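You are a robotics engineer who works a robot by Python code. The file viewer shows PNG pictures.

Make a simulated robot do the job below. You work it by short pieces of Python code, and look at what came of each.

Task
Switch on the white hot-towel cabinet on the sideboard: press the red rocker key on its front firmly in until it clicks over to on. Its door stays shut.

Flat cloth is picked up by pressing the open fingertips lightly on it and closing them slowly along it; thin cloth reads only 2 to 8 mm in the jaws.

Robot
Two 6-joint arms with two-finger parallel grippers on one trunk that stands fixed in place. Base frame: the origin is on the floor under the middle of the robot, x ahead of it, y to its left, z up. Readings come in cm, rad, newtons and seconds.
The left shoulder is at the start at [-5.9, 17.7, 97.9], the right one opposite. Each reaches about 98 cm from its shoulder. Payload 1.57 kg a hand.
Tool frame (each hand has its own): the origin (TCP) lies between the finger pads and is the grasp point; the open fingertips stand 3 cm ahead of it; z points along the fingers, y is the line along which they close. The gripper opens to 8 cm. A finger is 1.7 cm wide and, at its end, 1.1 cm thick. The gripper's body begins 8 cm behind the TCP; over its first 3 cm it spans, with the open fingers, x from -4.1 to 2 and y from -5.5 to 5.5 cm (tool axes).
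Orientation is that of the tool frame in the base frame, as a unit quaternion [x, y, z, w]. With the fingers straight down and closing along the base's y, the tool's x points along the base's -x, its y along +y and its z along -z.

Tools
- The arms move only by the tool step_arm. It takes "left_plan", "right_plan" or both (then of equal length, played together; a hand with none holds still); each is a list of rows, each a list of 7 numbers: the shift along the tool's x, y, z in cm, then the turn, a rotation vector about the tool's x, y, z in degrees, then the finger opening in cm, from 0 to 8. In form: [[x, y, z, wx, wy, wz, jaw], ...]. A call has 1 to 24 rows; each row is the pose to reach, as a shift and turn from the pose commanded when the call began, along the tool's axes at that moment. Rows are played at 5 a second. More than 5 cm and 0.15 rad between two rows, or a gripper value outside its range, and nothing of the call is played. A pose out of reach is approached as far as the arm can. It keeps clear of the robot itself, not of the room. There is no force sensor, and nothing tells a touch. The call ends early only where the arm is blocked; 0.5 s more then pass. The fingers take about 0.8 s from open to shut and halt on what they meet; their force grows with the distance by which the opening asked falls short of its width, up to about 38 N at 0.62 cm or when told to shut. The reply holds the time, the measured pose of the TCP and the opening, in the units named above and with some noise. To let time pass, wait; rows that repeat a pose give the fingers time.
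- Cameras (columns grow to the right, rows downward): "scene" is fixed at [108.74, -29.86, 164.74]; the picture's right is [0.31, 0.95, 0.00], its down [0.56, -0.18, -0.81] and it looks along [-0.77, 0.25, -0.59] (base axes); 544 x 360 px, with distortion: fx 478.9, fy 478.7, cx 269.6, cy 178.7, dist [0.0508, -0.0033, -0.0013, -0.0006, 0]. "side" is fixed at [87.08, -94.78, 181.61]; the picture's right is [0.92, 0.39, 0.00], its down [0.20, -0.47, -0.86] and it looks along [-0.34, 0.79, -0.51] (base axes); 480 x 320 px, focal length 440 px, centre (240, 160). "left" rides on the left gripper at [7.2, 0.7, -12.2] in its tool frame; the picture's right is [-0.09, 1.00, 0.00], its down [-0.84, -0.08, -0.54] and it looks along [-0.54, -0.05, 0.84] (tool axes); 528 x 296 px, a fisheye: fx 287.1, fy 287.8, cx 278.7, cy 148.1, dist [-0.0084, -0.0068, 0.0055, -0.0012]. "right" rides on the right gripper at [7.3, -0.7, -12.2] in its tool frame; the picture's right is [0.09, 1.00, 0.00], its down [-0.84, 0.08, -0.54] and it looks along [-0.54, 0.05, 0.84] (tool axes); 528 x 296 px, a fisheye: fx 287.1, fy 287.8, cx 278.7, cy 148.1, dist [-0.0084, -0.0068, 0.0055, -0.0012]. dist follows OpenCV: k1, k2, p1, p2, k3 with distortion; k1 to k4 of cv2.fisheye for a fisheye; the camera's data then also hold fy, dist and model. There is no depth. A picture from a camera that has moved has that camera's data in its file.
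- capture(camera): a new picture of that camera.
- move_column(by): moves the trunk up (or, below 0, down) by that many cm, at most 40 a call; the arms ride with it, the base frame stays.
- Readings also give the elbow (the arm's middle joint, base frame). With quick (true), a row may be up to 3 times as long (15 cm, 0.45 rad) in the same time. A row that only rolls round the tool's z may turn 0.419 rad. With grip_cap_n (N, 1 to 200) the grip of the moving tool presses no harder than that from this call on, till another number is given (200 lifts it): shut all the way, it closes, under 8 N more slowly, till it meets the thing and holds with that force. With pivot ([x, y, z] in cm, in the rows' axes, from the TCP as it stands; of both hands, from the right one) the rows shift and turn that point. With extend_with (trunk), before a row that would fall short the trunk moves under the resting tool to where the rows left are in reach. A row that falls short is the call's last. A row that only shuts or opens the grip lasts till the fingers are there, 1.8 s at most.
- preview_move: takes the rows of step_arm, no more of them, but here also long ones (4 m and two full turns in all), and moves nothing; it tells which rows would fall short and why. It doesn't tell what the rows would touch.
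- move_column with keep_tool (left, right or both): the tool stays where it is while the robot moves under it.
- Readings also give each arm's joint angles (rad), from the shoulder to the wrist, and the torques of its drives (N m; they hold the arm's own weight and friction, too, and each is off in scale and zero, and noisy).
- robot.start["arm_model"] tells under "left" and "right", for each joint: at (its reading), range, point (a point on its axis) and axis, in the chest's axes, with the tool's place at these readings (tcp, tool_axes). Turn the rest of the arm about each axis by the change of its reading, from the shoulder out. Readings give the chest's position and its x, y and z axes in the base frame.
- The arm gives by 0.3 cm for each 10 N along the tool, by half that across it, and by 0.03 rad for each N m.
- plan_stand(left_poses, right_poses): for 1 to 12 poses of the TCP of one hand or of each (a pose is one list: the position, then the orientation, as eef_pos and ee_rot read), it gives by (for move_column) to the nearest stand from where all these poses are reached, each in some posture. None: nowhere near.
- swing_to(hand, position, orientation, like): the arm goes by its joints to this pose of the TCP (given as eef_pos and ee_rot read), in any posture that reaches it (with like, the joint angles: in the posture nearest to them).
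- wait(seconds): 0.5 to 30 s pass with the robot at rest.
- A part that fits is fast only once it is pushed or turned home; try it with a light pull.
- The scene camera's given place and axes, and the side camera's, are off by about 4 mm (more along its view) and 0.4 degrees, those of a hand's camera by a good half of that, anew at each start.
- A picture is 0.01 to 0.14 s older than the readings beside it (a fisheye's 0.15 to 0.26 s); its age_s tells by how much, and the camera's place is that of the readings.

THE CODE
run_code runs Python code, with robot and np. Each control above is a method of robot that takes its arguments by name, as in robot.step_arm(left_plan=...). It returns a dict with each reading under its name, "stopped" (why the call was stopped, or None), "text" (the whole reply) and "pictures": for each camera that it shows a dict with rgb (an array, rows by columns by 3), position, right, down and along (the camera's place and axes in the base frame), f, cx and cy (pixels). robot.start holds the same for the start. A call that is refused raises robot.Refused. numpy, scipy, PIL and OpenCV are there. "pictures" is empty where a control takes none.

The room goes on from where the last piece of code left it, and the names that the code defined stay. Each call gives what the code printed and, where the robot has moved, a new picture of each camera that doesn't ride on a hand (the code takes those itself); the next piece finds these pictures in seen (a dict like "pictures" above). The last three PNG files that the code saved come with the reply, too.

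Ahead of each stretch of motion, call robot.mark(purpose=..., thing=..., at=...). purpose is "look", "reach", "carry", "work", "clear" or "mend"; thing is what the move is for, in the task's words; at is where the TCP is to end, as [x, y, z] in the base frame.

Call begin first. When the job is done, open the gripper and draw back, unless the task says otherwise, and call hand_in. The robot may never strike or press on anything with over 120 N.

Request:
begin()

```text
The code runs in /workdir/runs/start0.
time: 0.0
left_eef_pos: [40.04, 10.57, 128.26]
left_ee_rot: [0.0, 1.0, 0.0, 0.0]
left_width: 8.0
left_joint angles: [-0.188, 0.286, 0.0, 0.621, -0.03, 1.421, 0.19]
left_joint torques: [-1.97, -13.99, -1.21, -7.9, -0.22, 0.11, -0.08]
left_elbow: [8.67, 15.89, 129.04]
right_eef_pos: [33.8, -23.77, 130.71]
right_ee_rot: [0.0, 1.0, 0.0, 0.0]
right_width: 8.01
right_joint angles: [0.197, 0.108, 0.0, 0.595, 0.03, 1.421, -0.199]
right_joint torques: [0.57, -12.15, -0.19, -5.49, 0.03, 0.02, -0.09]
right_elbow: [2.85, -18.23, 130.88]
trunk travel left (down, up): [-26.2, 6.5]
chest position: [-8.86, 0.12, 98.24]
chest axes: [[0.9884, 0.0002, -0.152], [-0.0002, 1.0, 0.0], [0.152, 0.0, 0.9884]]
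at 0 s; pictures: scene, side
```

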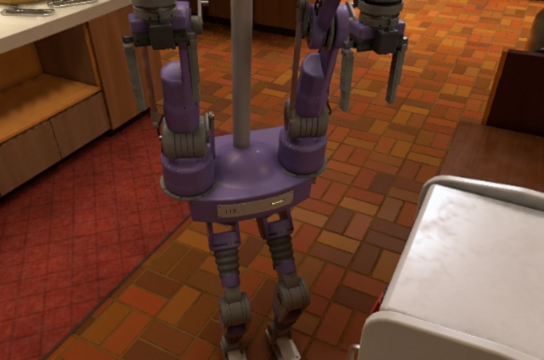

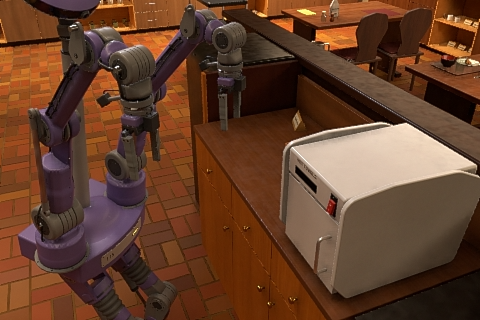

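```python
from PIL import Image
import cv2, json
print(robot.start.keys())
for k,v in robot.start.items():
    if k not in('pictures','text'): print(k, v)
P=dict(robot.start['pictures'])
for c in ['left','right']:
    r=robot.capture(camera=c)
    P[c]=r['pictures'][c]
for c,p in P.items():
    print(c,{k:v for k,v in p.items() if k!='rgb'})
def save(p,name,box=None,s=3):
    im=Image.fromarray(np.asarray(p['rgb']).astype(np.uint8))
    if box: im=im.crop(box)
    im=im.resize((int(im.width*s),int(im.height*s)),Image.BICUBIC); im.save(name)
save(P['side'],'side.png',(260,100,480,320),5)
save(P['left'],'left.png',None,2)
save(P['right'],'right.png',None,2)
```

```text
dict_keys(['stopped', 'text', 'time', 'left_eef_pos', 'left_ee_rot', 'left_width', 'left_joint angles', 'left_joint torques', 'left_elbow', 'right_eef_pos', 'right_ee_rot', 'right_width', 'right_joint angles', 'right_joint torques', 'right_elbow', 'trunk travel left (down, up)', 'chest position', 'chest axes', 'pictures', 'arm_model'])
stopped None
time 0.0
left_eef_pos [40.04, 10.57, 128.26]
left_ee_rot [0.0, 1.0, 0.0, 0.0]
left_width 8.0
left_joint angles [-0.188, 0.286, 0.0, 0.621, -0.03, 1.421, 0.19]
left_joint torques [-1.97, -13.99, -1.21, -7.9, -0.22, 0.11, -0.08]
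left_elbow [8.67, 15.89, 129.04]
right_eef_pos [33.8, -23.77, 130.71]
right_ee_rot [0.0, 1.0, 0.0, 0.0]
right_width 8.01
right_joint angles [0.197, 0.108, 0.0, 0.595, 0.03, 1.421, -0.199]
right_joint torques [0.57, -12.15, -0.19, -5.49, 0.03, 0.02, -0.09]
right_elbow [2.85, -18.23, 130.88]
trunk travel left (down, up) [-26.2, 6.5]
chest position [-8.86, 0.12, 98.24]
chest axes [[0.9884, 0.0002, -0.152], [-0.0002, 1.0, 0.0], [0.152, 0.0, 0.9884]]
arm_model {'left': {'at': [-0.18902, 0.28571, 0.0, 0.62081, -0.02915, 1.42122, 0.19076], 'range': [[-2.25147, 2.25147], [-0.90757, 1.46608], [0.0, 0.0], [0.48869, 2.9147], [-2.86234, 2.86234], [-2.00713, 2.00713], [-3.00197, 3.00197]], 'point': [[3.0, 17.66, -16.19], [3.0, 17.66, 0.0], [5.85, 17.11, 9.88], [12.5, 15.84, 32.93], [30.6, 12.38, 58.7], [40.42, 10.5, 58.7], [41.41, 10.5, 52.27]], 'axis': [[0.0, 0.0, 1.0], [0.0, 0.0, 0.0], [0.0, 0.0, 0.0], [0.0, 0.0, 0.0], [-0.9822, 0.1879, 0.0], [0.1878, 0.9818, 0.0291], [-0.1517, -0.0003, 0.9884]], 'slides': [False, False, False, False, False, False, False], 'tcp': [43.76, 10.5, 36.95], 'tool_axes': [[-0.9884, 0.0004, -0.1517], [0.0003, 1.0, 0.0003], [0.1517, 0.0003, -0.9884]]}, 'right': {'at': [0.19652, 0.10891, 0.0, 0.59586, 0.03002, 1.42052, -0.19897], 'range': [[-2.25147, 2.25147], [-0.90757, 1.46608], [0.0, 0.0], [0.48869, 2.9147], [-2.86234, 2.86234], [-2.00713, 2.00713], [-3.00197, 3.00197]], 'point': [[3.0, -17.66, -16.19], [3.0, -17.66, 0.0], [4.1, -17.87, 10.24], [6.66, -18.38, 34.12], [24.09, -21.86, 60.34], [33.9, -23.81, 60.34], [34.89, -23.81, 53.91]], 'axis': [[0.0, 0.0, -1.0], [0.0, 0.0, 0.0], [0.0, 0.0, 0.0], [0.0, 0.0, 0.0], [0.9808, -0.1953, 0.0], [0.1952, 0.9803, 0.03], [0.1526, -0.0001, -0.9883]], 'slides': [False, False, False, False, False, False, False], 'tcp':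 [37.26, -23.81, 38.59], 'tool_axes': [[-0.9883, -0.0002, -0.1526], [-0.0002, 1.0, -0.0002], [0.1526, -0.0001, -0.9883]]}}
scene {'position': array([108.74, -29.86, 164.74]), 'right': array([0.3109, 0.9505, 0.    ]), 'down': array([ 0.5565, -0.182 , -0.8106]), 'along': array([-0.7705,  0.252 , -0.5855]), 'f': 478.9, 'cx': 269.6, 'cy': 178.7, 'fy': 478.7, 'dist': array([ 0.0508, -0.0033, -0.0013, -0.0006,  0.    ]), 'model': 'radial', 'age_s': 0.07}
right {'position': array([ 26.54, -24.7 , 142.93]), 'right': array([-0.0926,  0.9957,  0.001 ]), 'down': array([0.8361, 0.0772, 0.5432]), 'along': array([ 0.5408,  0.0511, -0.8396]), 'f': 287.1, 'cx': 278.7, 'cy': 148.1, 'fy': 287.8, 'dist': array([-0.0084, -0.0068,  0.0055, -0.0012]), 'model': 'fisheye', 'age_s': 0.189}
left {'position': array([ 32.68,  11.18, 140.13]), 'right': array([ 0.0911,  0.9958, -0.0012]), 'down': array([ 0.837 , -0.0759,  0.5419]), 'along': array([ 0.5395, -0.0504, -0.8405]), 'f': 287.1, 'cx': 278.7, 'cy': 148.1, 'fy': 287.8, 'dist': array([-0.0084, -0.0068,  0.0055, -0.0012]), 'model': 'fisheye', 'age_s': 0.198}
side {'position': array([ 87.08, -94.78, 181.61]), 'right': array([0.9203, 0.3913, 0.    ]), 'down': array([ 0.2006, -0.4718, -0.8585]), 'along': array([-0.336 ,  0.7901, -0.5127]), 'f': 439.6, 'cx': 240.0, 'cy': 160.0, 'age_s': 0.091}
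at 0 s; pictures: side.png, left.png, right.png
```

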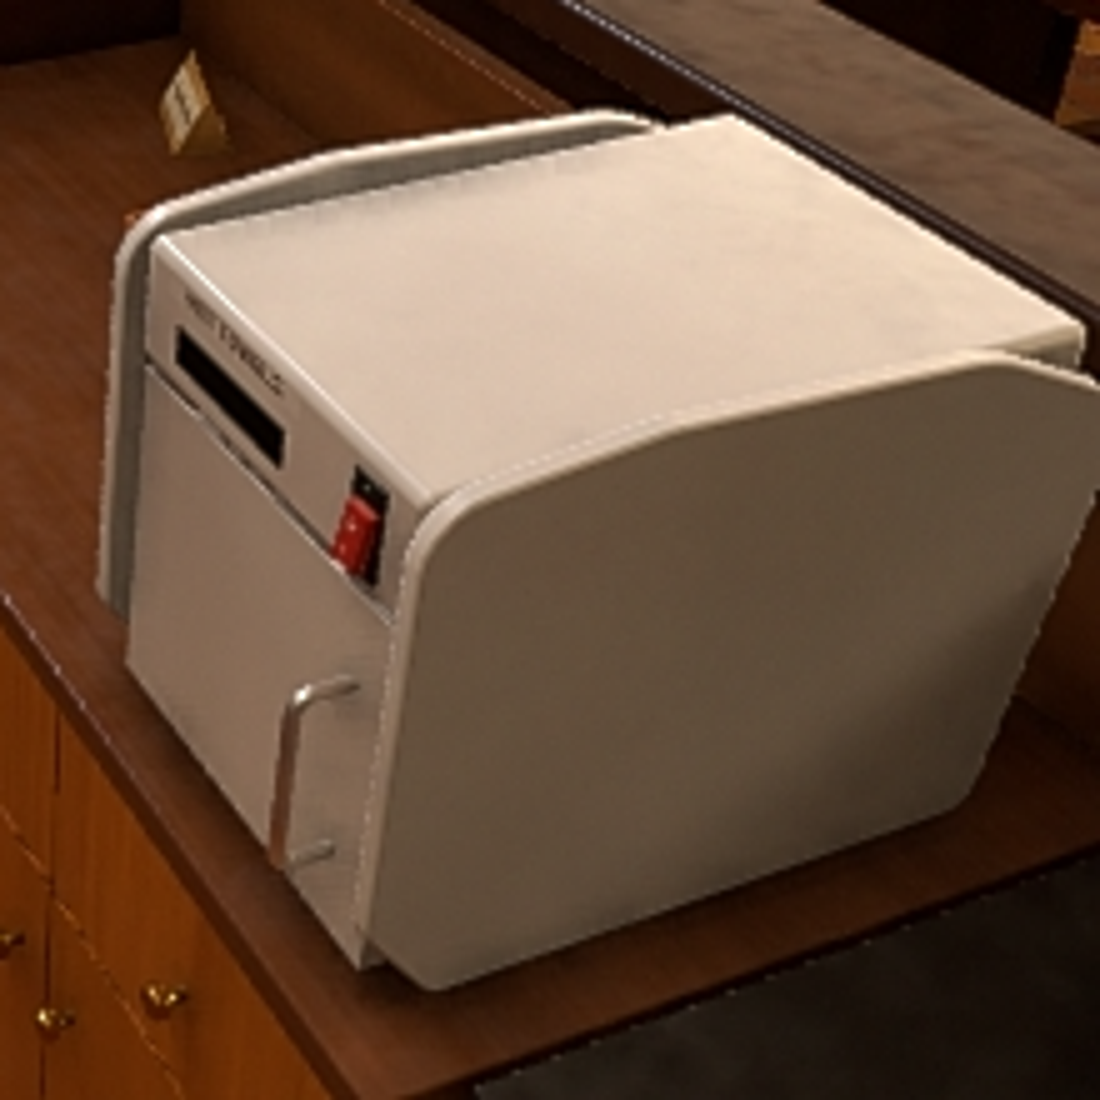

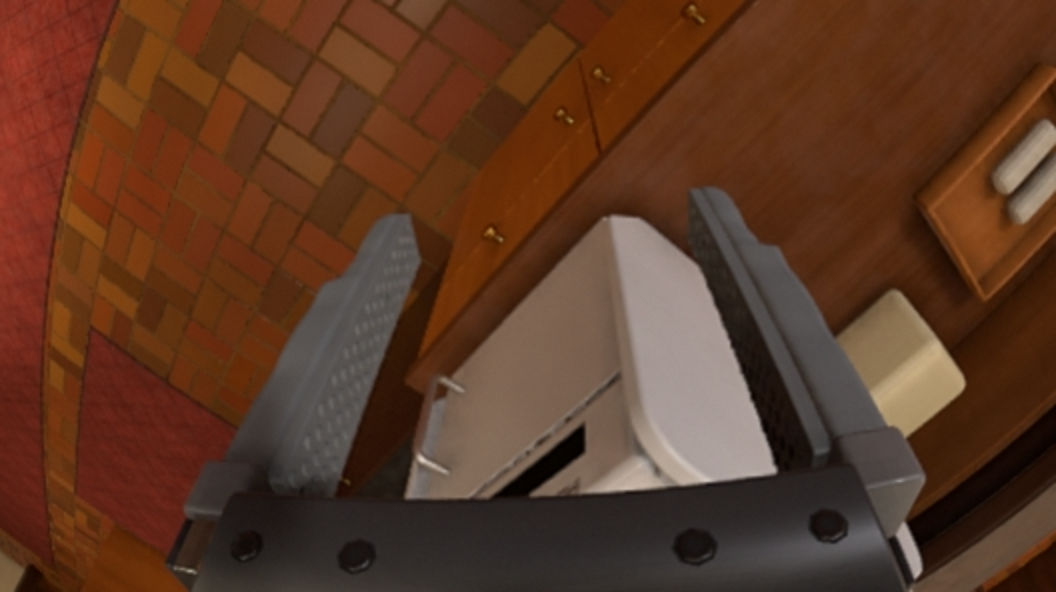

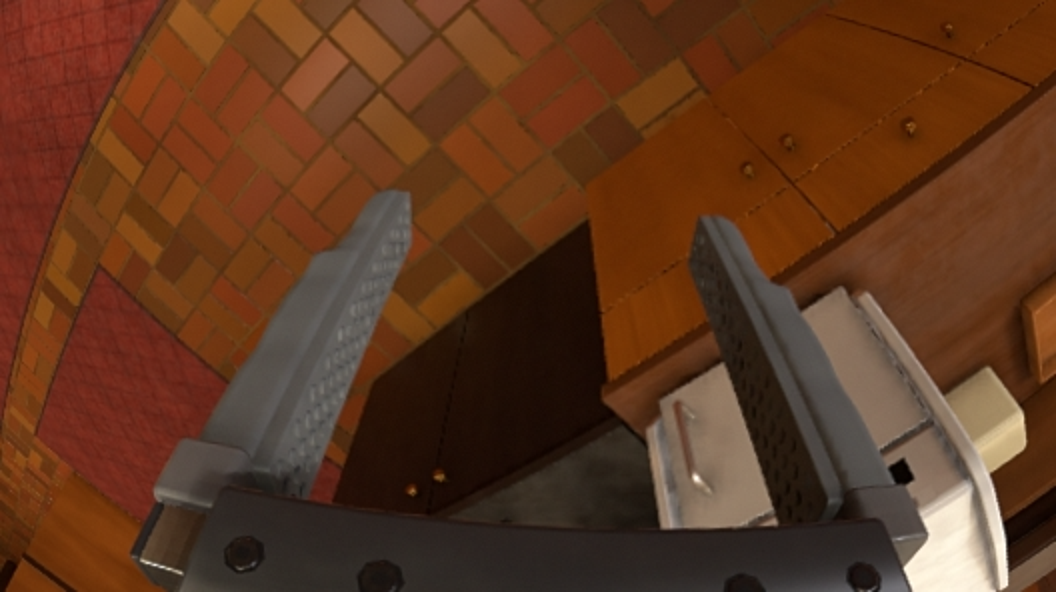

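```python
save(P['scene'],'scene.png',(340,160,544,360),5)
save(P['side'],'side.png',(310,180,360,230),20)
save(P['scene'],'scene2.png',(350,275,410,335),16)
```

```text
at 0 s; pictures: scene.png, side.png, scene2.png
```

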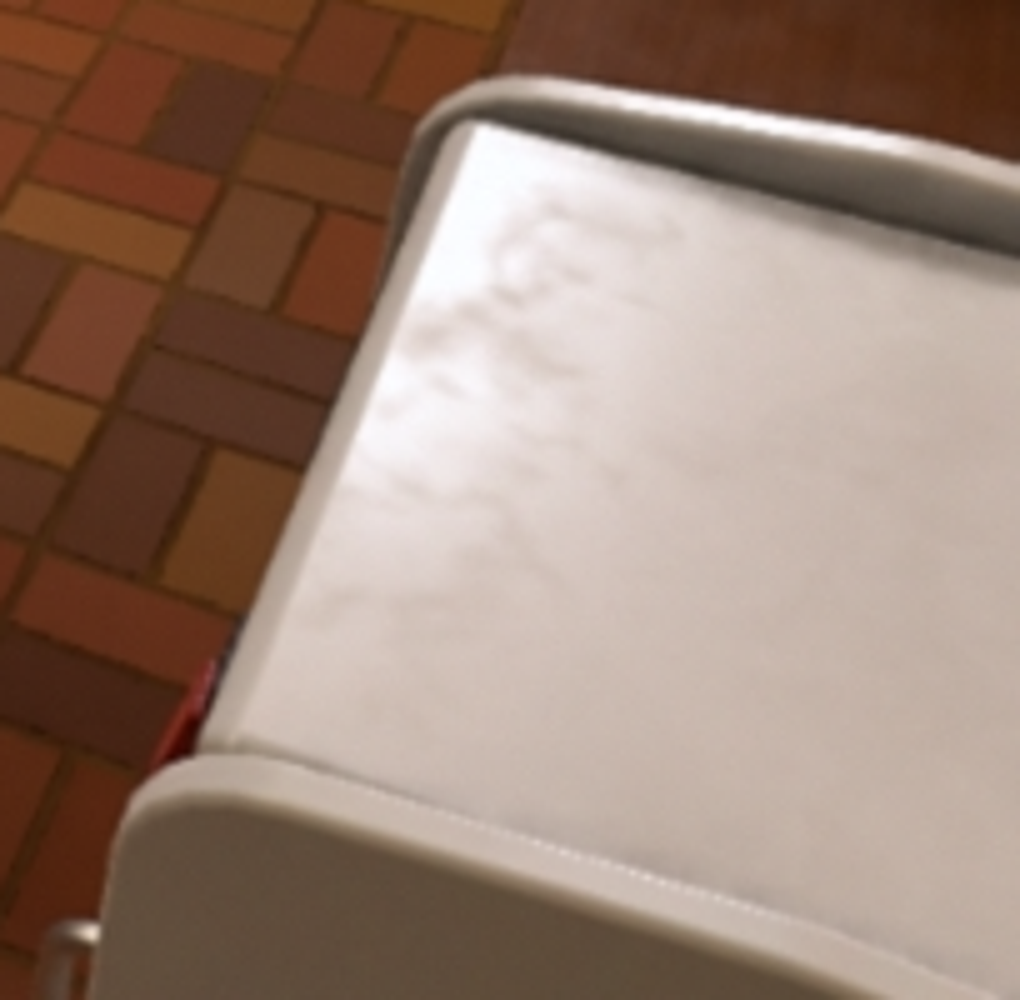

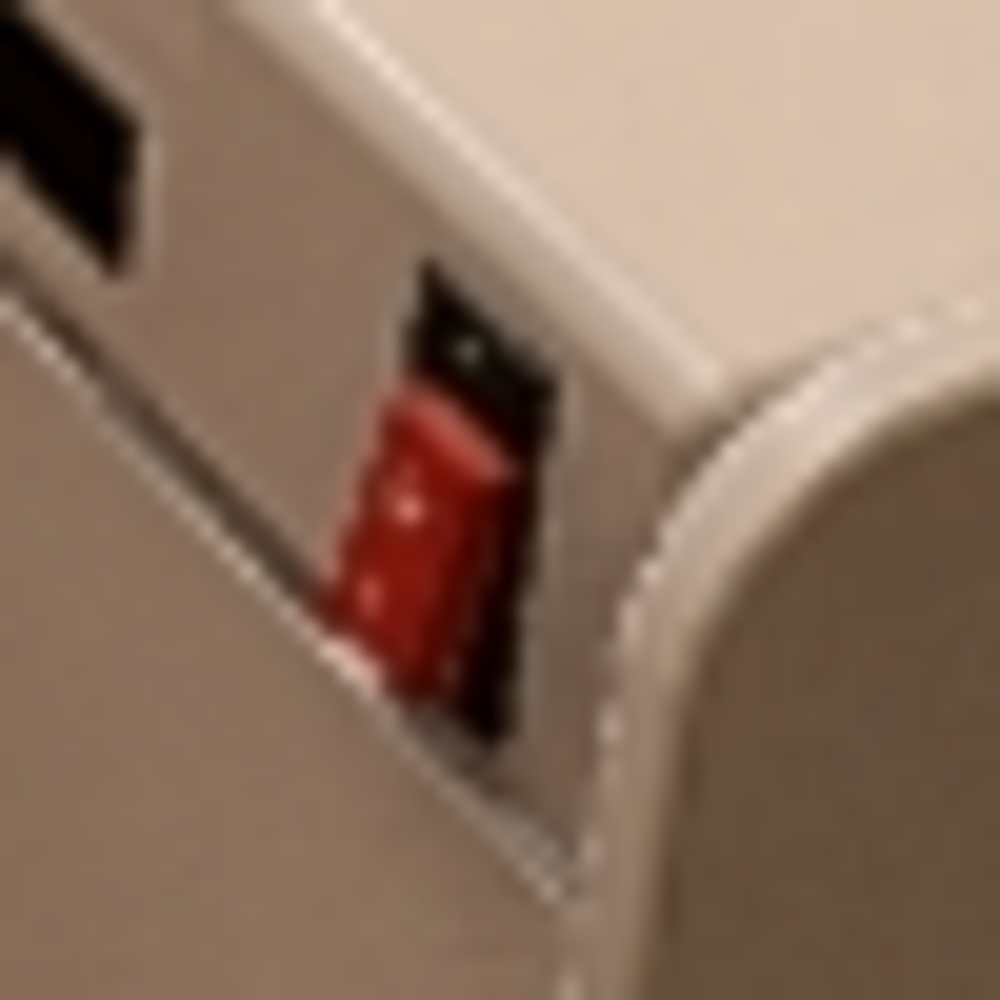

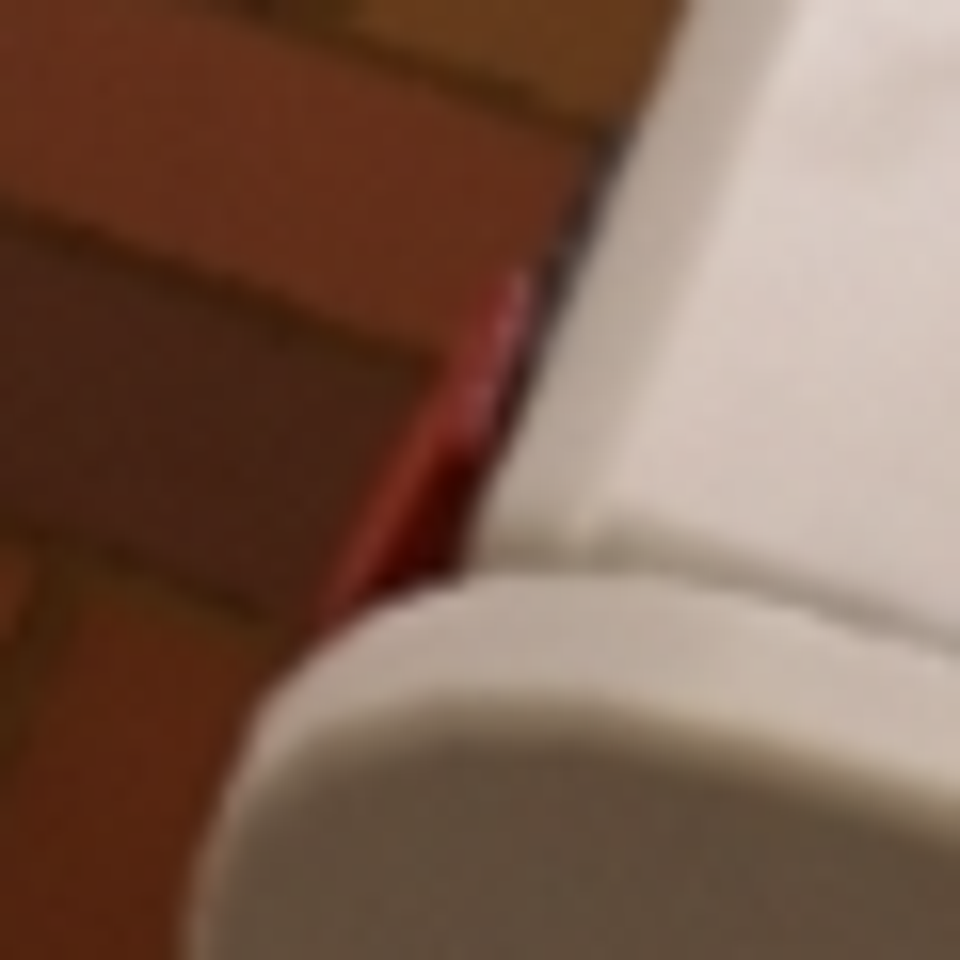

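```python
def ray(p,u,v):
    K=np.array([[p['f'],0,p['cx']],[0,p.get('fy',p['f']),p['cy']],[0,0,1.]])
    pt=np.array([[[u,v]]],float)
    if p.get('model')=='fisheye': n=cv2.fisheye.undistortPoints(pt,K,np.array(p['dist'],float))[0,0]
    elif 'dist' in p: n=cv2.undistortPoints(pt,K,np.array(p['dist'],float))[0,0]
    else: n=np.array([(u-p['cx'])/p['f'],(v-p['cy'])/p['f']])
    d=n[0]*np.array(p['right'])+n[1]*np.array(p['down'])+np.array(p['along'])
    return np.array(p['position'],float),d/np.linalg.norm(d)
def proj(p,X):
    X=np.atleast_2d(X)-np.array(p['position'])
    c=np.stack([X@np.array(p['right']),X@np.array(p['down']),X@np.array(p['along'])],1)
    K=np.array([[p['f'],0,p['cx']],[0,p.get('fy',p['f']),p['cy']],[0,0,1.]])
    if p.get('model')=='fisheye': return cv2.fisheye.projectPoints(c[None],np.zeros(3),np.zeros(3),K,np.array(p['dist'],float))[0][0]
    return cv2.projectPoints(c,np.zeros(3),np.zeros(3),K,np.array(p.get('dist',np.zeros(5)),float))[0][:,0]
def tri(obs):
    A=np.zeros((3,3));b=np.zeros(3);R=[]
    for p,u,v in obs:
        o,d=ray(p,u,v);M=np.eye(3)-np.outer(d,d);A+=M;b+=M@o;R.append((o,d))
    X=np.linalg.solve(A,b)
    return X.round(2),[round(float(np.linalg.norm(np.cross(X-o,d))),2) for o,d in R]
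S,C,L,Rr=P['side'],P['scene'],P['left'],P['right']
print('TL',tri([(S,292.2,147.5),(C,433.5,184.5)]))
print('TR',tri([(S,344.5,199.5),(C,384.5,308.2)]))
print('keyTL',tri([(S,329.5,199.2),(C,381.4,291.7)]))
print('keyTR',tri([(S,334,203),(C,378.9,302)]))
print('handle top',tri([(S,319.5,238),(C,351,346),(L,421/2-.5,457/2-.5),(Rr,697/2-.5,481/2-.5)]))
print('handle bot',tri([(S,315,272),(L,441/2-.5,379/2-.5),(Rr,677/2-.5,404/2-.5)]))
print('door BL',tri([(S,285,232.5),(L,610/2-.5,218/2-.5),(Rr,842/2-.5,288/2-.5)]))
print('disp BL',tri([(S,295,171.5),(L,585/2-.5,427/2-.5),(Rr,903/2-.5,458/2-.5)]))
print('disp TL',tri([(S,295.3,164.7),(L,585/2-.5,453/2-.5),(Rr,913/2-.5,478/2-.5)]))
```

```text
TL (array([ 57.09,  15.15, 118.24]), [0.21, 0.21])
TR (array([ 76.65,  -4.66, 118.08]), [0.33, 0.33])
keyTL (array([ 72.64,  -2.51, 115.71]), [0.23, 0.23])
keyTR (array([ 74.05,  -3.66, 115.7 ]), [0.23, 0.23])
handle top (array([ 72.14,  -5.6 , 105.05]), [0.49, 0.43, 0.28, 0.39])
handle bot (array([72.  , -5.79, 93.41]), [0.37, 0.44, 0.4])
door BL (array([57.36, 13.76, 87.5 ]), [0.41, 0.33, 0.29])
disp BL (array([ 59.83,  10.26, 113.66]), [0.14, 0.16, 0.15])
disp TL (array([ 59.79,  10.19, 116.06]), [0.16, 0.15, 0.17])
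at 0 s; pictures: none, as the robot has not moved
```

```python
from scipy.spatial.transform import Rotation as Rot
t=np.array([76.65-57.09,-4.66-15.15,0]);t/=np.linalg.norm(t)
n=np.array([-t[1],t[0],0]);up=np.array([0,0,1.])
print(n,t, n@[57.09,15.15,0], n@[72.64,-2.51,0],n@[74.05,-3.66,0], n@[59.8,10.2,0], n@[72.1,-5.7,0], n@[57.36,13.76,0])
def onplane(p,u,v,nn,d):
    o,r=ray(p,u,v);return o+r*(d-nn@o)/(nn@r)
def loc(X): return np.array([X@n,X@t,X[2]]).round(2)
for nm,(u,v) in dict(bezTL=(425,255),bezTR=(555,380),bezBR=(500,750)).items():
    print(nm,loc(onplane(S,310+u/20-.5,180+v/20-.5,n,50.3)))
for nm,(u,v) in dict(TL=(395,405),TR=(480,480),BR=(410,700),BL=(325,615)).items():
    for d in (50,49.5,49): print(nm,d,loc(onplane(S,310+u/20-.5,180+v/20-.5,n,d)))
Rt=np.stack([-up,np.cross(n,-up),n],1)
cmd_p=np.array(robot.start['right_eef_pos'],float);cmd_R=Rot.from_quat(robot.start['right_ee_rot']).as_matrix()
def mkrows(p0,R0,p1,R1,j0,j1,N,jn=None):
    dp=R0.T@(p1-p0);rv=Rot.from_matrix(R0.T@R1).as_rotvec(degrees=True);rows=[]
    for i in range(1,N+1):
        s=i/N;e=0.5*s+0.5*(0.5-0.5*np.cos(np.pi*s)) if N>3 else s
        j=j0+(j1-j0)*min(1,i/(jn or N))
        rows.append([*map(float,dp*e),*map(float,rv*e),float(j)])
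    return rows
key=np.array([73.0,-3.4,113.0])
pre=key-n*(3+7)
rows=mkrows(cmd_p,cmd_R,pre,Rt,8,0,17,10)
print(pre,rows[-1])
r=robot.preview_move(right_plan=rows);print(r['text'])
rows2=rows+mkrows(cmd_p,cmd_R,key-n*1,Rt,0,0,1)
r=robot.preview_move(right_plan=rows2);print(r['text'])
```

```text
[0.71158257 0.70260248 0.        ] [ 0.70260248 -0.71158257  0.        ] 51.26867658608693 49.92582580229431 50.12116437798137 49.71918308549754 47.30026930580567 50.48418643485163
bezTL [ 50.3   52.22 117.62]
bezTR [ 50.3   55.23 117.69]
bezBR [ 50.3   55.15 111.86]
TL 50 [ 50.    52.41 115.49]
TL 49.5 [ 49.5   53.11 116.1 ]
TL 49 [ 49.    53.81 116.7 ]
TR 50 [ 50.    54.39 115.67]
TR 49.5 [ 49.5   55.07 116.27]
TR 49 [ 49.    55.75 116.88]
BR 50 [ 50.    53.55 111.58]
BR 49.5 [ 49.5   54.23 112.23]
BR 49 [ 49.    54.92 112.87]
BL 50 [ 50.    51.48 111.48]
BL 49.5 [ 49.5   52.18 112.12]
BL 49 [ 49.    52.89 112.77]
[ 65.88417428 -10.42602479 113.        ] [-32.084174280795395, 13.343975211123563, 17.710000000000008, -34.89465539618783, -85.00551282403926, -34.89465539618783, 0.0]
every row is in reach
every row is in reach
at 0 s; pictures: scene, side
```

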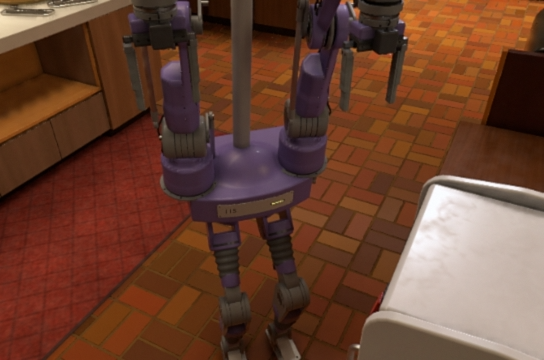

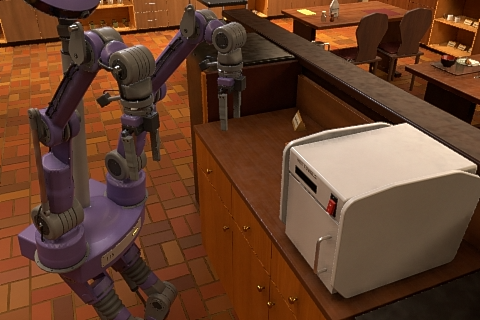

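```python
key=n*49.3+t*53.5+up*112.8
pre=key-n*(3+7)
rows=mkrows(cmd_p,cmd_R,pre,Rt,8,0,17,10)
robot.mark(purpose="reach",thing="red rocker key of the hot-towel cabinet",at=[float(x) for x in pre])
r=robot.step_arm(right_plan=rows);print(r['text'])
cmd_p,cmd_R=pre.copy(),Rt.copy()
H1=robot.capture(camera='right')['pictures']['right']
print({k:v for k,v in H1.items() if k!='rgb'})
save(H1,'right.png',None,2)
print(pre,Rot.from_matrix(Rt).as_quat(),proj(H1,key))
```

```text
time: 4.0
left_eef_pos: [40.01, 10.58, 128.27]
left_ee_rot: [0.0, 1.0, 0.0, 0.0]
left_width: 8.0
left_joint angles: [-0.188, 0.284, 0.0, 0.621, -0.03, 1.421, 0.19]
left_joint torques: [-1.57, -13.93, -0.84, -8.3, -0.23, 0.15, -0.04]
left_elbow: [8.67, 15.89, 129.04]
right_eef_pos: [65.51, -10.54, 112.86]
right_ee_rot: [-0.269, 0.654, 0.267, 0.655]
right_width: 0.02
right_joint angles: [0.155, 0.386, 0.0, 1.84, 1.703, 0.942, -1.761]
right_joint torques: [0.73, -19.84, 0.19, -8.35, 0.54, 0.08, -0.11]
right_elbow: [11.48, -19.7, 127.42]
right joints allow a turn about the tool's z of: [4.712, -1.222]
trunk travel left (down, up): [-26.2, 6.5]
chest position: [-8.88, 0.13, 98.24]
chest axes: [[0.9884, 0.0, -0.1518], [0.0, 1.0, -0.0001], [0.1518, 0.0001, 0.9884]]
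{'position': array([ 57.18, -19.55, 105.71]), 'right': array([-0.6983,  0.7092, -0.0968]), 'down': array([-0.4428, -0.3217,  0.8369]), 'along': array([0.5623, 0.6274, 0.5387]), 'f': 287.1, 'cx': 278.7, 'cy': 148.1, 'fy': 287.8, 'dist': array([-0.0084, -0.0068,  0.0055, -0.0012]), 'model': 'fisheye', 'age_s': 0.169}
[ 65.5544277  -10.45739018 112.8       ] [-0.26852254  0.65413733  0.26852254  0.65413733] [[277.81107705  72.28160357]]
at 4 s; pictures: scene, side, right.png
```

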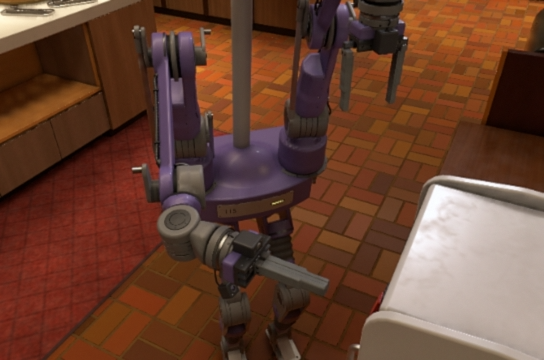

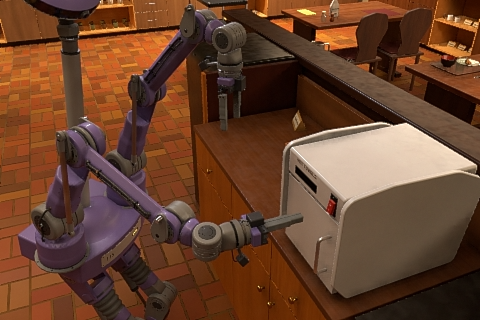

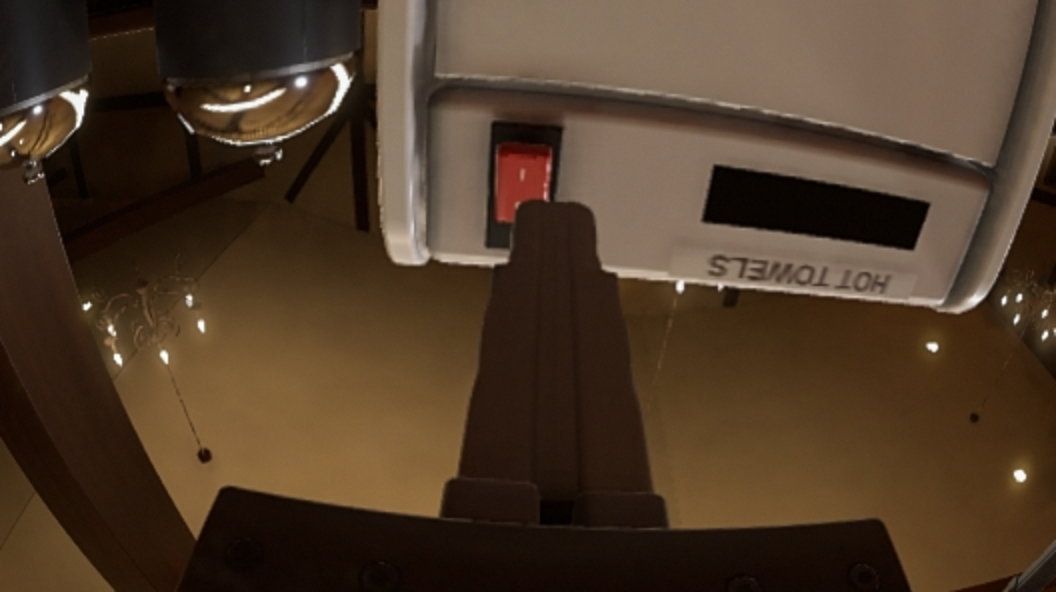

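```python
def avg(cam,k=6):
    ps=[robot.capture(camera=cam)['pictures'][cam] for _ in range(k)]
    p=dict(ps[-1]);p['rgb']=np.mean([q['rgb'].astype(float) for q in ps],0)
    for kk in('position','right','down','along'): p[kk]=np.mean([q[kk] for q in ps],0)
    return p
H1=avg('right');S1=avg('side');C1=avg('scene')
def saveg(p,name,box,s,g=0.7):
    q=dict(p);q['rgb']=255*(np.asarray(p['rgb'],float)/255)**g;save(q,name,box,s)
saveg(H1,'right.png',(230,50,310,130),12)
saveg(S1,'side.png',(280,185,350,235),15)
saveg(C1,'scene.png',(300,265,400,330),10)
print(H1['position'],H1['right'],H1['down'],H1['along'])
```

```text
[ 57.18 -19.55 105.71] [-0.6983  0.7092 -0.0968] [-0.4428 -0.3217  0.8369] [0.5623 0.6274 0.5387]
at 4 s; pictures: right.png, side.png, scene.png
```

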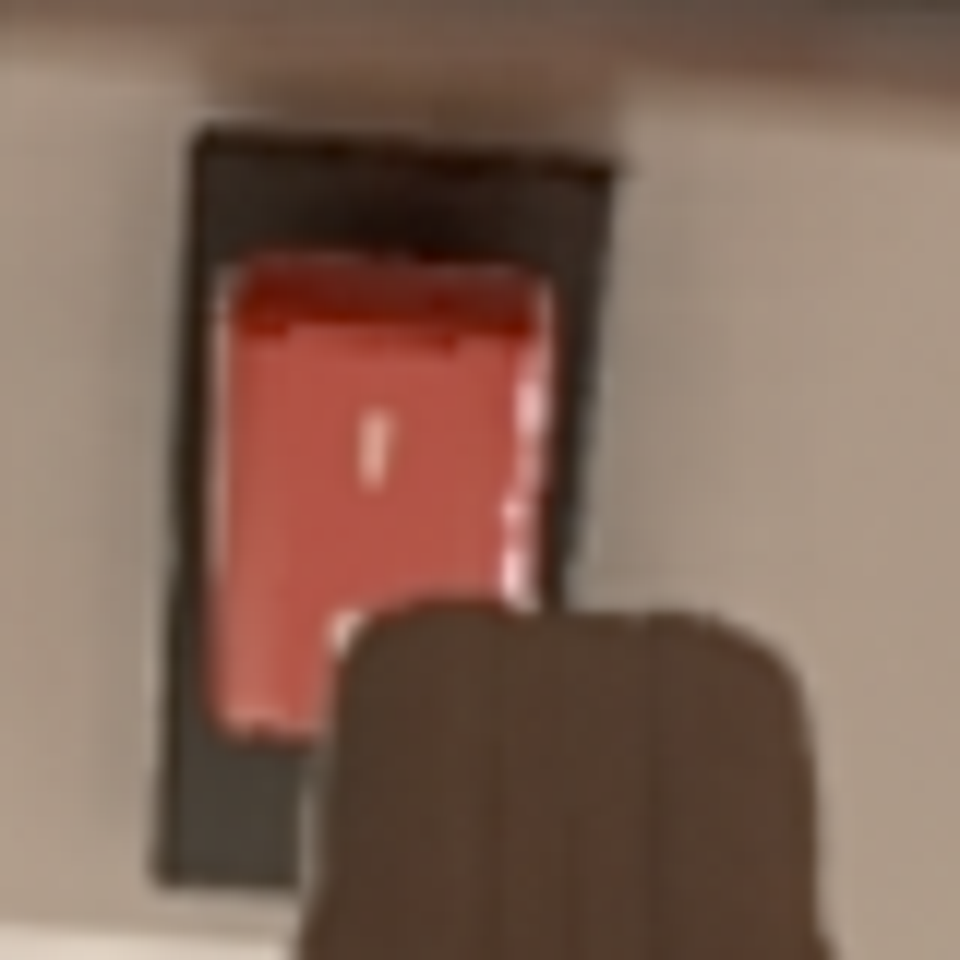

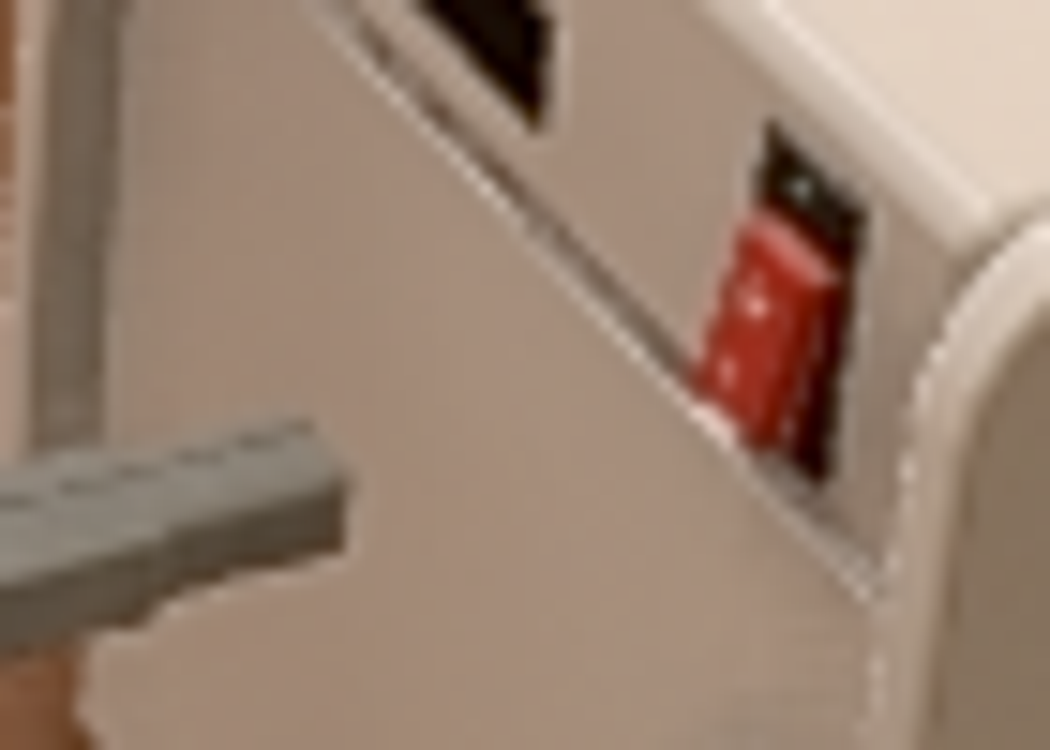

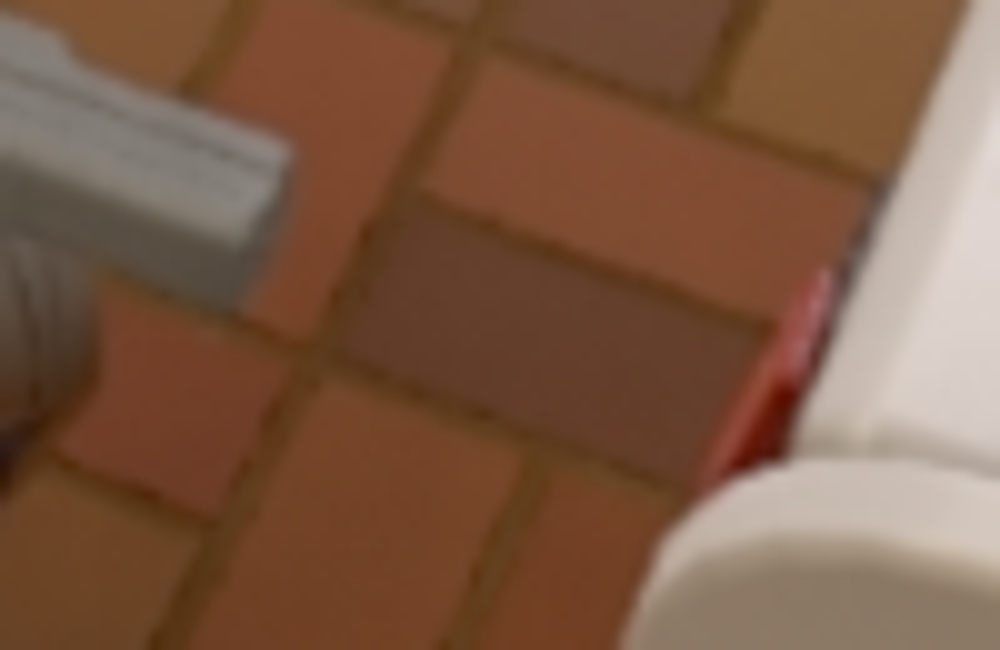

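```python
h=lambda u,v:(H1,230+u/12-.5,50+v/12-.5)
s=lambda u,v:(S1,280+u/15-.5,185+v/15-.5)
c=lambda u,v:(C1,300+u/10-.5,265+v/10-.5)
def T(nm,obs):
    X,e=tri(obs);print(nm,X,loc(X),e);return X
I=T('I',[h(375,448),s(726,375)])
O=T('O',[h(362,638),s(755,302)])
T('bez TR',[h(152,888),s(865,208)])
T('bez BR',[h(195,128),s(822,490)])
T('key BR',[h(228,332),s(765,452)])
T('key BL',[h(535,345),s(695,385)])
T('key TR',[h(215,735),s(815,285),c(790,380)])
T('tip top mid',[s(322,445),c(272,182)])
T('tip top R',[s(345,485),c(235,245)])
T('tip bot R',[s(343,548),c(232,312),h(340,610)])
T('disp TL',[(H1,915/2-.5,250/2-.5),(S1,295.3,164.7),(L,585/2-.5,453/2-.5),(Rr,913/2-.5,478/2-.5)])
T('disp BL',[(H1,931/2-.5,203/2-.5),(S1,295,171.5),(L,585/2-.5,427/2-.5),(Rr,903/2-.5,458/2-.5)])
T('disp BR',[(H1,713/2-.5,165/2-.5),s(540,130)])
tcp=np.array(r['right_eef_pos']);Rm=Rot.from_quat(r['right_ee_rot']).as_matrix()
print('tcp',loc(tcp),'tip',loc(tcp+3*Rm[:,2]))
for dx in(0.85,):
  for dz in (2.5,3,3.5):
    print(dz,(proj(H1,[tcp+Rm@[dx,y,dz] for y in(-1.1,0,1.1)])+.5-[230,50])*12)
print('side',(proj(S1,[tcp+Rm@[x,y,3] for x,y in[(-.85,0),(-.85,-1.1),(.85,-1.1)]])+.5-[280,185])*15)
print('scene',(proj(C1,[tcp+Rm@[x,y,3] for x,y in[(-.85,0),(-.85,-1.1),(.85,-1.1)]])+.5-[300,265])*10)
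```

```text
I [ 72.92  -4.72 114.08] [ 48.57  54.59 114.08] [0.23, 0.23]
O [ 73.19  -4.51 115.59] [ 48.91  54.63 115.59] [0.18, 0.18]
bez TR [ 74.84  -4.91 118.21] [ 49.81  56.08 118.21] [0.22, 0.22]
bez BR [ 74.77  -4.89 112.3 ] [ 49.77  56.01 112.3 ] [0.25, 0.25]
key BR [ 73.78  -5.42 113.32] [ 48.69  55.69 113.32] [0.14, 0.14]
key BL [ 72.28  -4.   113.24] [ 48.62  53.63 113.24] [0.17, 0.17]
key TR [ 74.49  -4.59 116.53] [ 49.78  55.6  116.53] [0.26, 0.47, 0.49]
tip top mid [ 66.79  -7.56 112.85] [ 42.21  52.31 112.85] [0.15, 0.15]
tip top R [ 67.49  -8.42 112.73] [ 42.11  53.41 112.73] [0.24, 0.24]
tip bot R [ 68.09  -9.14 112.22] [ 42.03  54.34 112.22] [0.5, 0.43, 0.32]
disp TL [ 59.82  10.3  115.9 ] [ 49.8  34.7 115.9] [0.25, 0.2, 0.09, 0.27]
disp BL [ 59.9   10.42 113.39] [ 49.94  34.67 113.39] [0.38, 0.29, 0.18, 0.25]
disp BR [ 68.15   2.07 113.3 ] [ 49.95  46.41 113.3 ] [0.34, 0.34]
tcp [ 39.21  53.53 112.86] tip [ 42.21  53.53 112.86]
2.5 [[345.38731317 587.53142893]
 [581.69034084 606.89313146]
 [816.72697778 627.99327452]]
3 [[352.03421795 546.87263055]
 [581.88761839 565.75129918]
 [810.56209098 586.40031481]]
3.5 [[358.34880865 508.43495947]
 [582.07517337 526.85214694]
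 [804.70199537 547.05885205]]
side [[364.5745663  454.32892475]
 [396.79008562 492.64064604]
 [389.09759158 573.8252979 ]]
scene [[245.05563941 187.89293033]
 [214.98177596 241.89975179]
 [207.39423613 324.72828254]]
at 4 s; pictures: none, as the robot has not moved
```

```python
s2=lambda u,v:s(u+46,v+12)
c2=lambda u,v:c(u-24,v+4)
I=T('I',[h(375,448),s2(726,375)])
O=T('O',[h(362,638),s2(755,302)])
T('bez TR',[h(152,888),s2(865,208)])
T('bez BR',[h(195,128),s2(822,490)])
T('key BR',[h(228,332),s2(765,452)])
T('key BL',[h(535,345),s2(695,385)])
T('key TR',[h(215,735),s2(815,285),c2(790,380)])
T('key TR fixed',[s2(815,285),c2(790,380)])
T('key TL fixed',[s2(742,232),c2(815,275)])
T('disp BR',[(H1,713/2-.5,165/2-.5),s2(540,130)])
T('disp TL hands',[(H1,915/2-.5,250/2-.5),(L,585/2-.5,453/2-.5),(Rr,913/2-.5,478/2-.5)])
T('disp BL hands',[(H1,931/2-.5,203/2-.5),(L,585/2-.5,427/2-.5),(Rr,903/2-.5,458/2-.5)])
```

```text
I [ 73.5   -4.45 114.11] [ 49.17  54.81 114.11] [0.04, 0.04]
O [ 73.75  -4.27 115.64] [ 49.48  54.86 115.64] [0.1, 0.1]
bez TR [ 75.39  -4.72 118.29] [ 50.33  56.33 118.29] [0.06, 0.06]
bez BR [ 75.38  -4.61 112.31] [ 50.4   56.24 112.31] [0.01, 0.01]
key BR [ 74.37  -5.16 113.35] [ 49.29  55.92 113.35] [0.12, 0.12]
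key BL [ 72.86  -3.71 113.25] [ 49.24  53.83 113.25] [0.1, 0.1]
key TR [ 74.81  -4.71 116.62] [ 49.92  55.91 116.62] [0.18, 0.1, 0.13]
key TR fixed [ 74.8   -4.59 116.39] [ 50.    55.82 116.39] [0.01, 0.01]
key TL fixed [ 73.31  -3.41 116.28] [ 49.77  53.93 116.28] [0.01, 0.01]
disp BR [ 68.66   2.44 113.26] [ 50.57  46.5  113.26] [0.0, 0.0]
disp TL hands [ 59.95  10.35 115.85] [ 49.93  34.76 115.85] [0.26, 0.04, 0.22]
disp BL hands [ 60.08  10.46 113.27] [ 50.1   34.77 113.27] [0.35, 0.16, 0.19]
at 4 s; pictures: none, as the robot has not moved
```

```python
def W(nn,tt,z): return n*nn+t*tt+up*z
p1=W(47.9-3,54.85,113.4)
robot.mark(purpose="reach",thing="red rocker key of the hot-towel cabinet",at=[float(x) for x in p1])
r=robot.step_arm(right_plan=mkrows(cmd_p,cmd_R,p1,Rt,0,0,5));print(r['text'])
cmd_p=p1.copy()
print(loc(np.array(r['right_eef_pos'])))
H2=avg('right');S2=avg('side');C2=avg('scene')
saveg(H2,'right.png',(230,50,330,150),10)
saveg(S2,'side.png',(290,185,350,235),15)
saveg(C2,'scene.png',(330,270,410,335),12)
```

```text
time: 5.4
left_eef_pos: [40.04, 10.57, 128.26]
left_ee_rot: [0.0, 1.0, 0.0, 0.0]
left_width: 8.0
left_joint angles: [-0.188, 0.286, 0.0, 0.621, -0.03, 1.421, 0.19]
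left_joint torques: [-1.6, -14.0, -0.31, -8.97, -0.2, 0.24, -0.06]
left_elbow: [8.67, 15.89, 129.04]
right_eef_pos: [70.52, -7.54, 113.53]
right_ee_rot: [-0.269, 0.655, 0.266, 0.654]
right_width: 0.02
right_joint angles: [0.093, 0.506, 0.0, 1.738, 1.709, 0.88, -1.77]
right_joint torques: [0.07, -21.45, -0.06, -8.68, 0.65, 0.09, -0.08]
right_elbow: [15.08, -19.54, 124.85]
right joints allow a turn about the tool's z of: [4.712, -1.222]
trunk travel left (down, up): [-26.2, 6.5]
chest position: [-8.86, 0.12, 98.24]
chest axes: [[0.9884, 0.0, -0.152], [0.0, 1.0, 0.0], [0.152, 0.0, 0.9884]]
[ 44.88  54.91 113.53]
at 5 s; pictures: scene, side, right.png, side.png, scene.png
```

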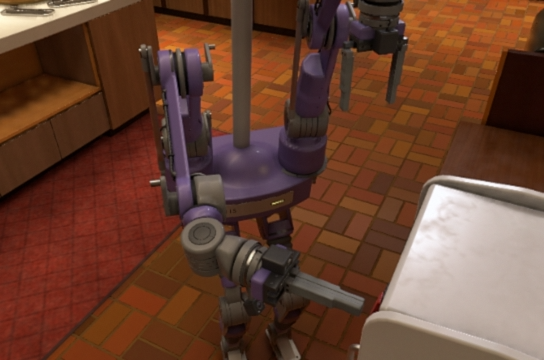

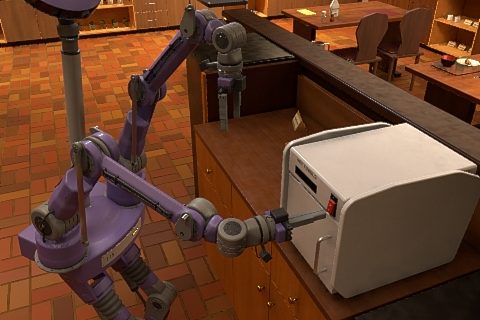

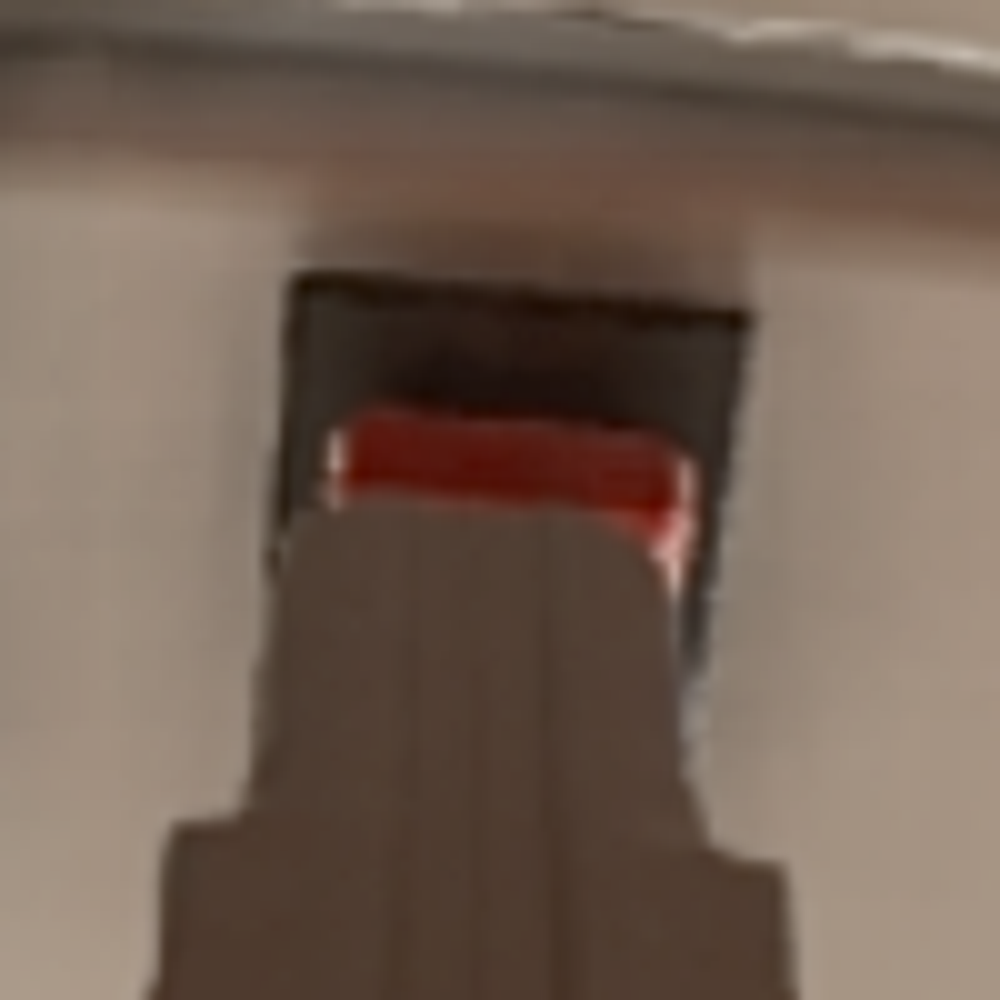

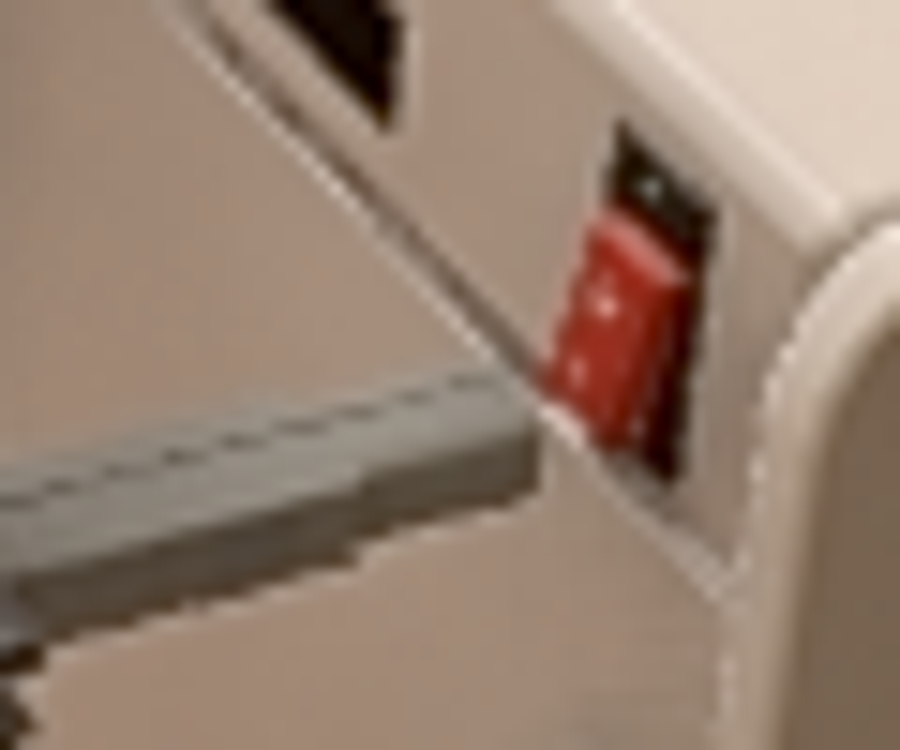

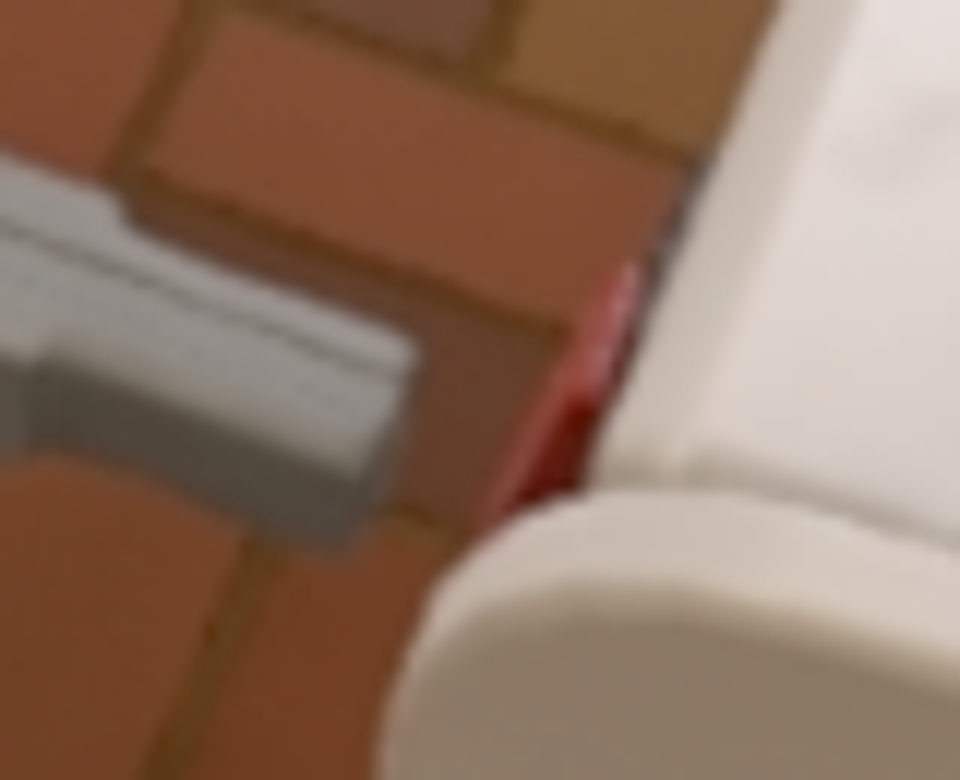

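```python
p2=W(50.1-3,54.75,113.35)
robot.mark(purpose="work",thing="red rocker key of the hot-towel cabinet",at=[float(x) for x in p2])
r=robot.step_arm(right_plan=mkrows(cmd_p,cmd_R,p2,Rt,0,0,6));print(r['text'])
cmd_p=p2.copy()
print(loc(np.array(r['right_eef_pos'])))
H3=avg('right');S3=avg('side');C3=avg('scene')
saveg(H3,'right.png',None,2)
saveg(S3,'side.png',(290,165,350,235),14)
saveg(C3,'scene.png',(330,270,410,335),12)
```

```text
time: 7.0
left_eef_pos: [39.77, 10.29, 128.32]
left_ee_rot: [0.0, 1.0, 0.001, 0.0]
left_width: 8.0
left_joint angles: [-0.188, 0.286, 0.0, 0.62, -0.03, 1.421, 0.19]
left_joint torques: [-2.22, -14.08, -0.73, -8.61, -0.21, 0.18, -0.05]
left_elbow: [8.67, 15.89, 129.04]
right_eef_pos: [71.45, -6.52, 113.39]
right_ee_rot: [-0.27, 0.654, 0.267, 0.654]
right_width: 0.02
right_joint angles: [0.07, 0.539, 0.0, 1.719, 1.71, 0.859, -1.773]
right_joint torques: [-7.44, -20.32, -0.34, -10.9, 1.43, 0.09, -0.06]
right_elbow: [15.71, -19.06, 124.47]
right joints allow a turn about the tool's z of: [4.712, -1.222]
trunk travel left (down, up): [-26.2, 6.5]
chest position: [-8.88, -0.16, 98.39]
chest axes: [[0.9885, 0.0002, -0.1512], [0.0, 1.0, 0.0011], [0.1512, -0.0011, 0.9885]]
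[ 46.26  54.84 113.39]
at 7 s; pictures: scene, side, right.png, side.png, scene.png
```

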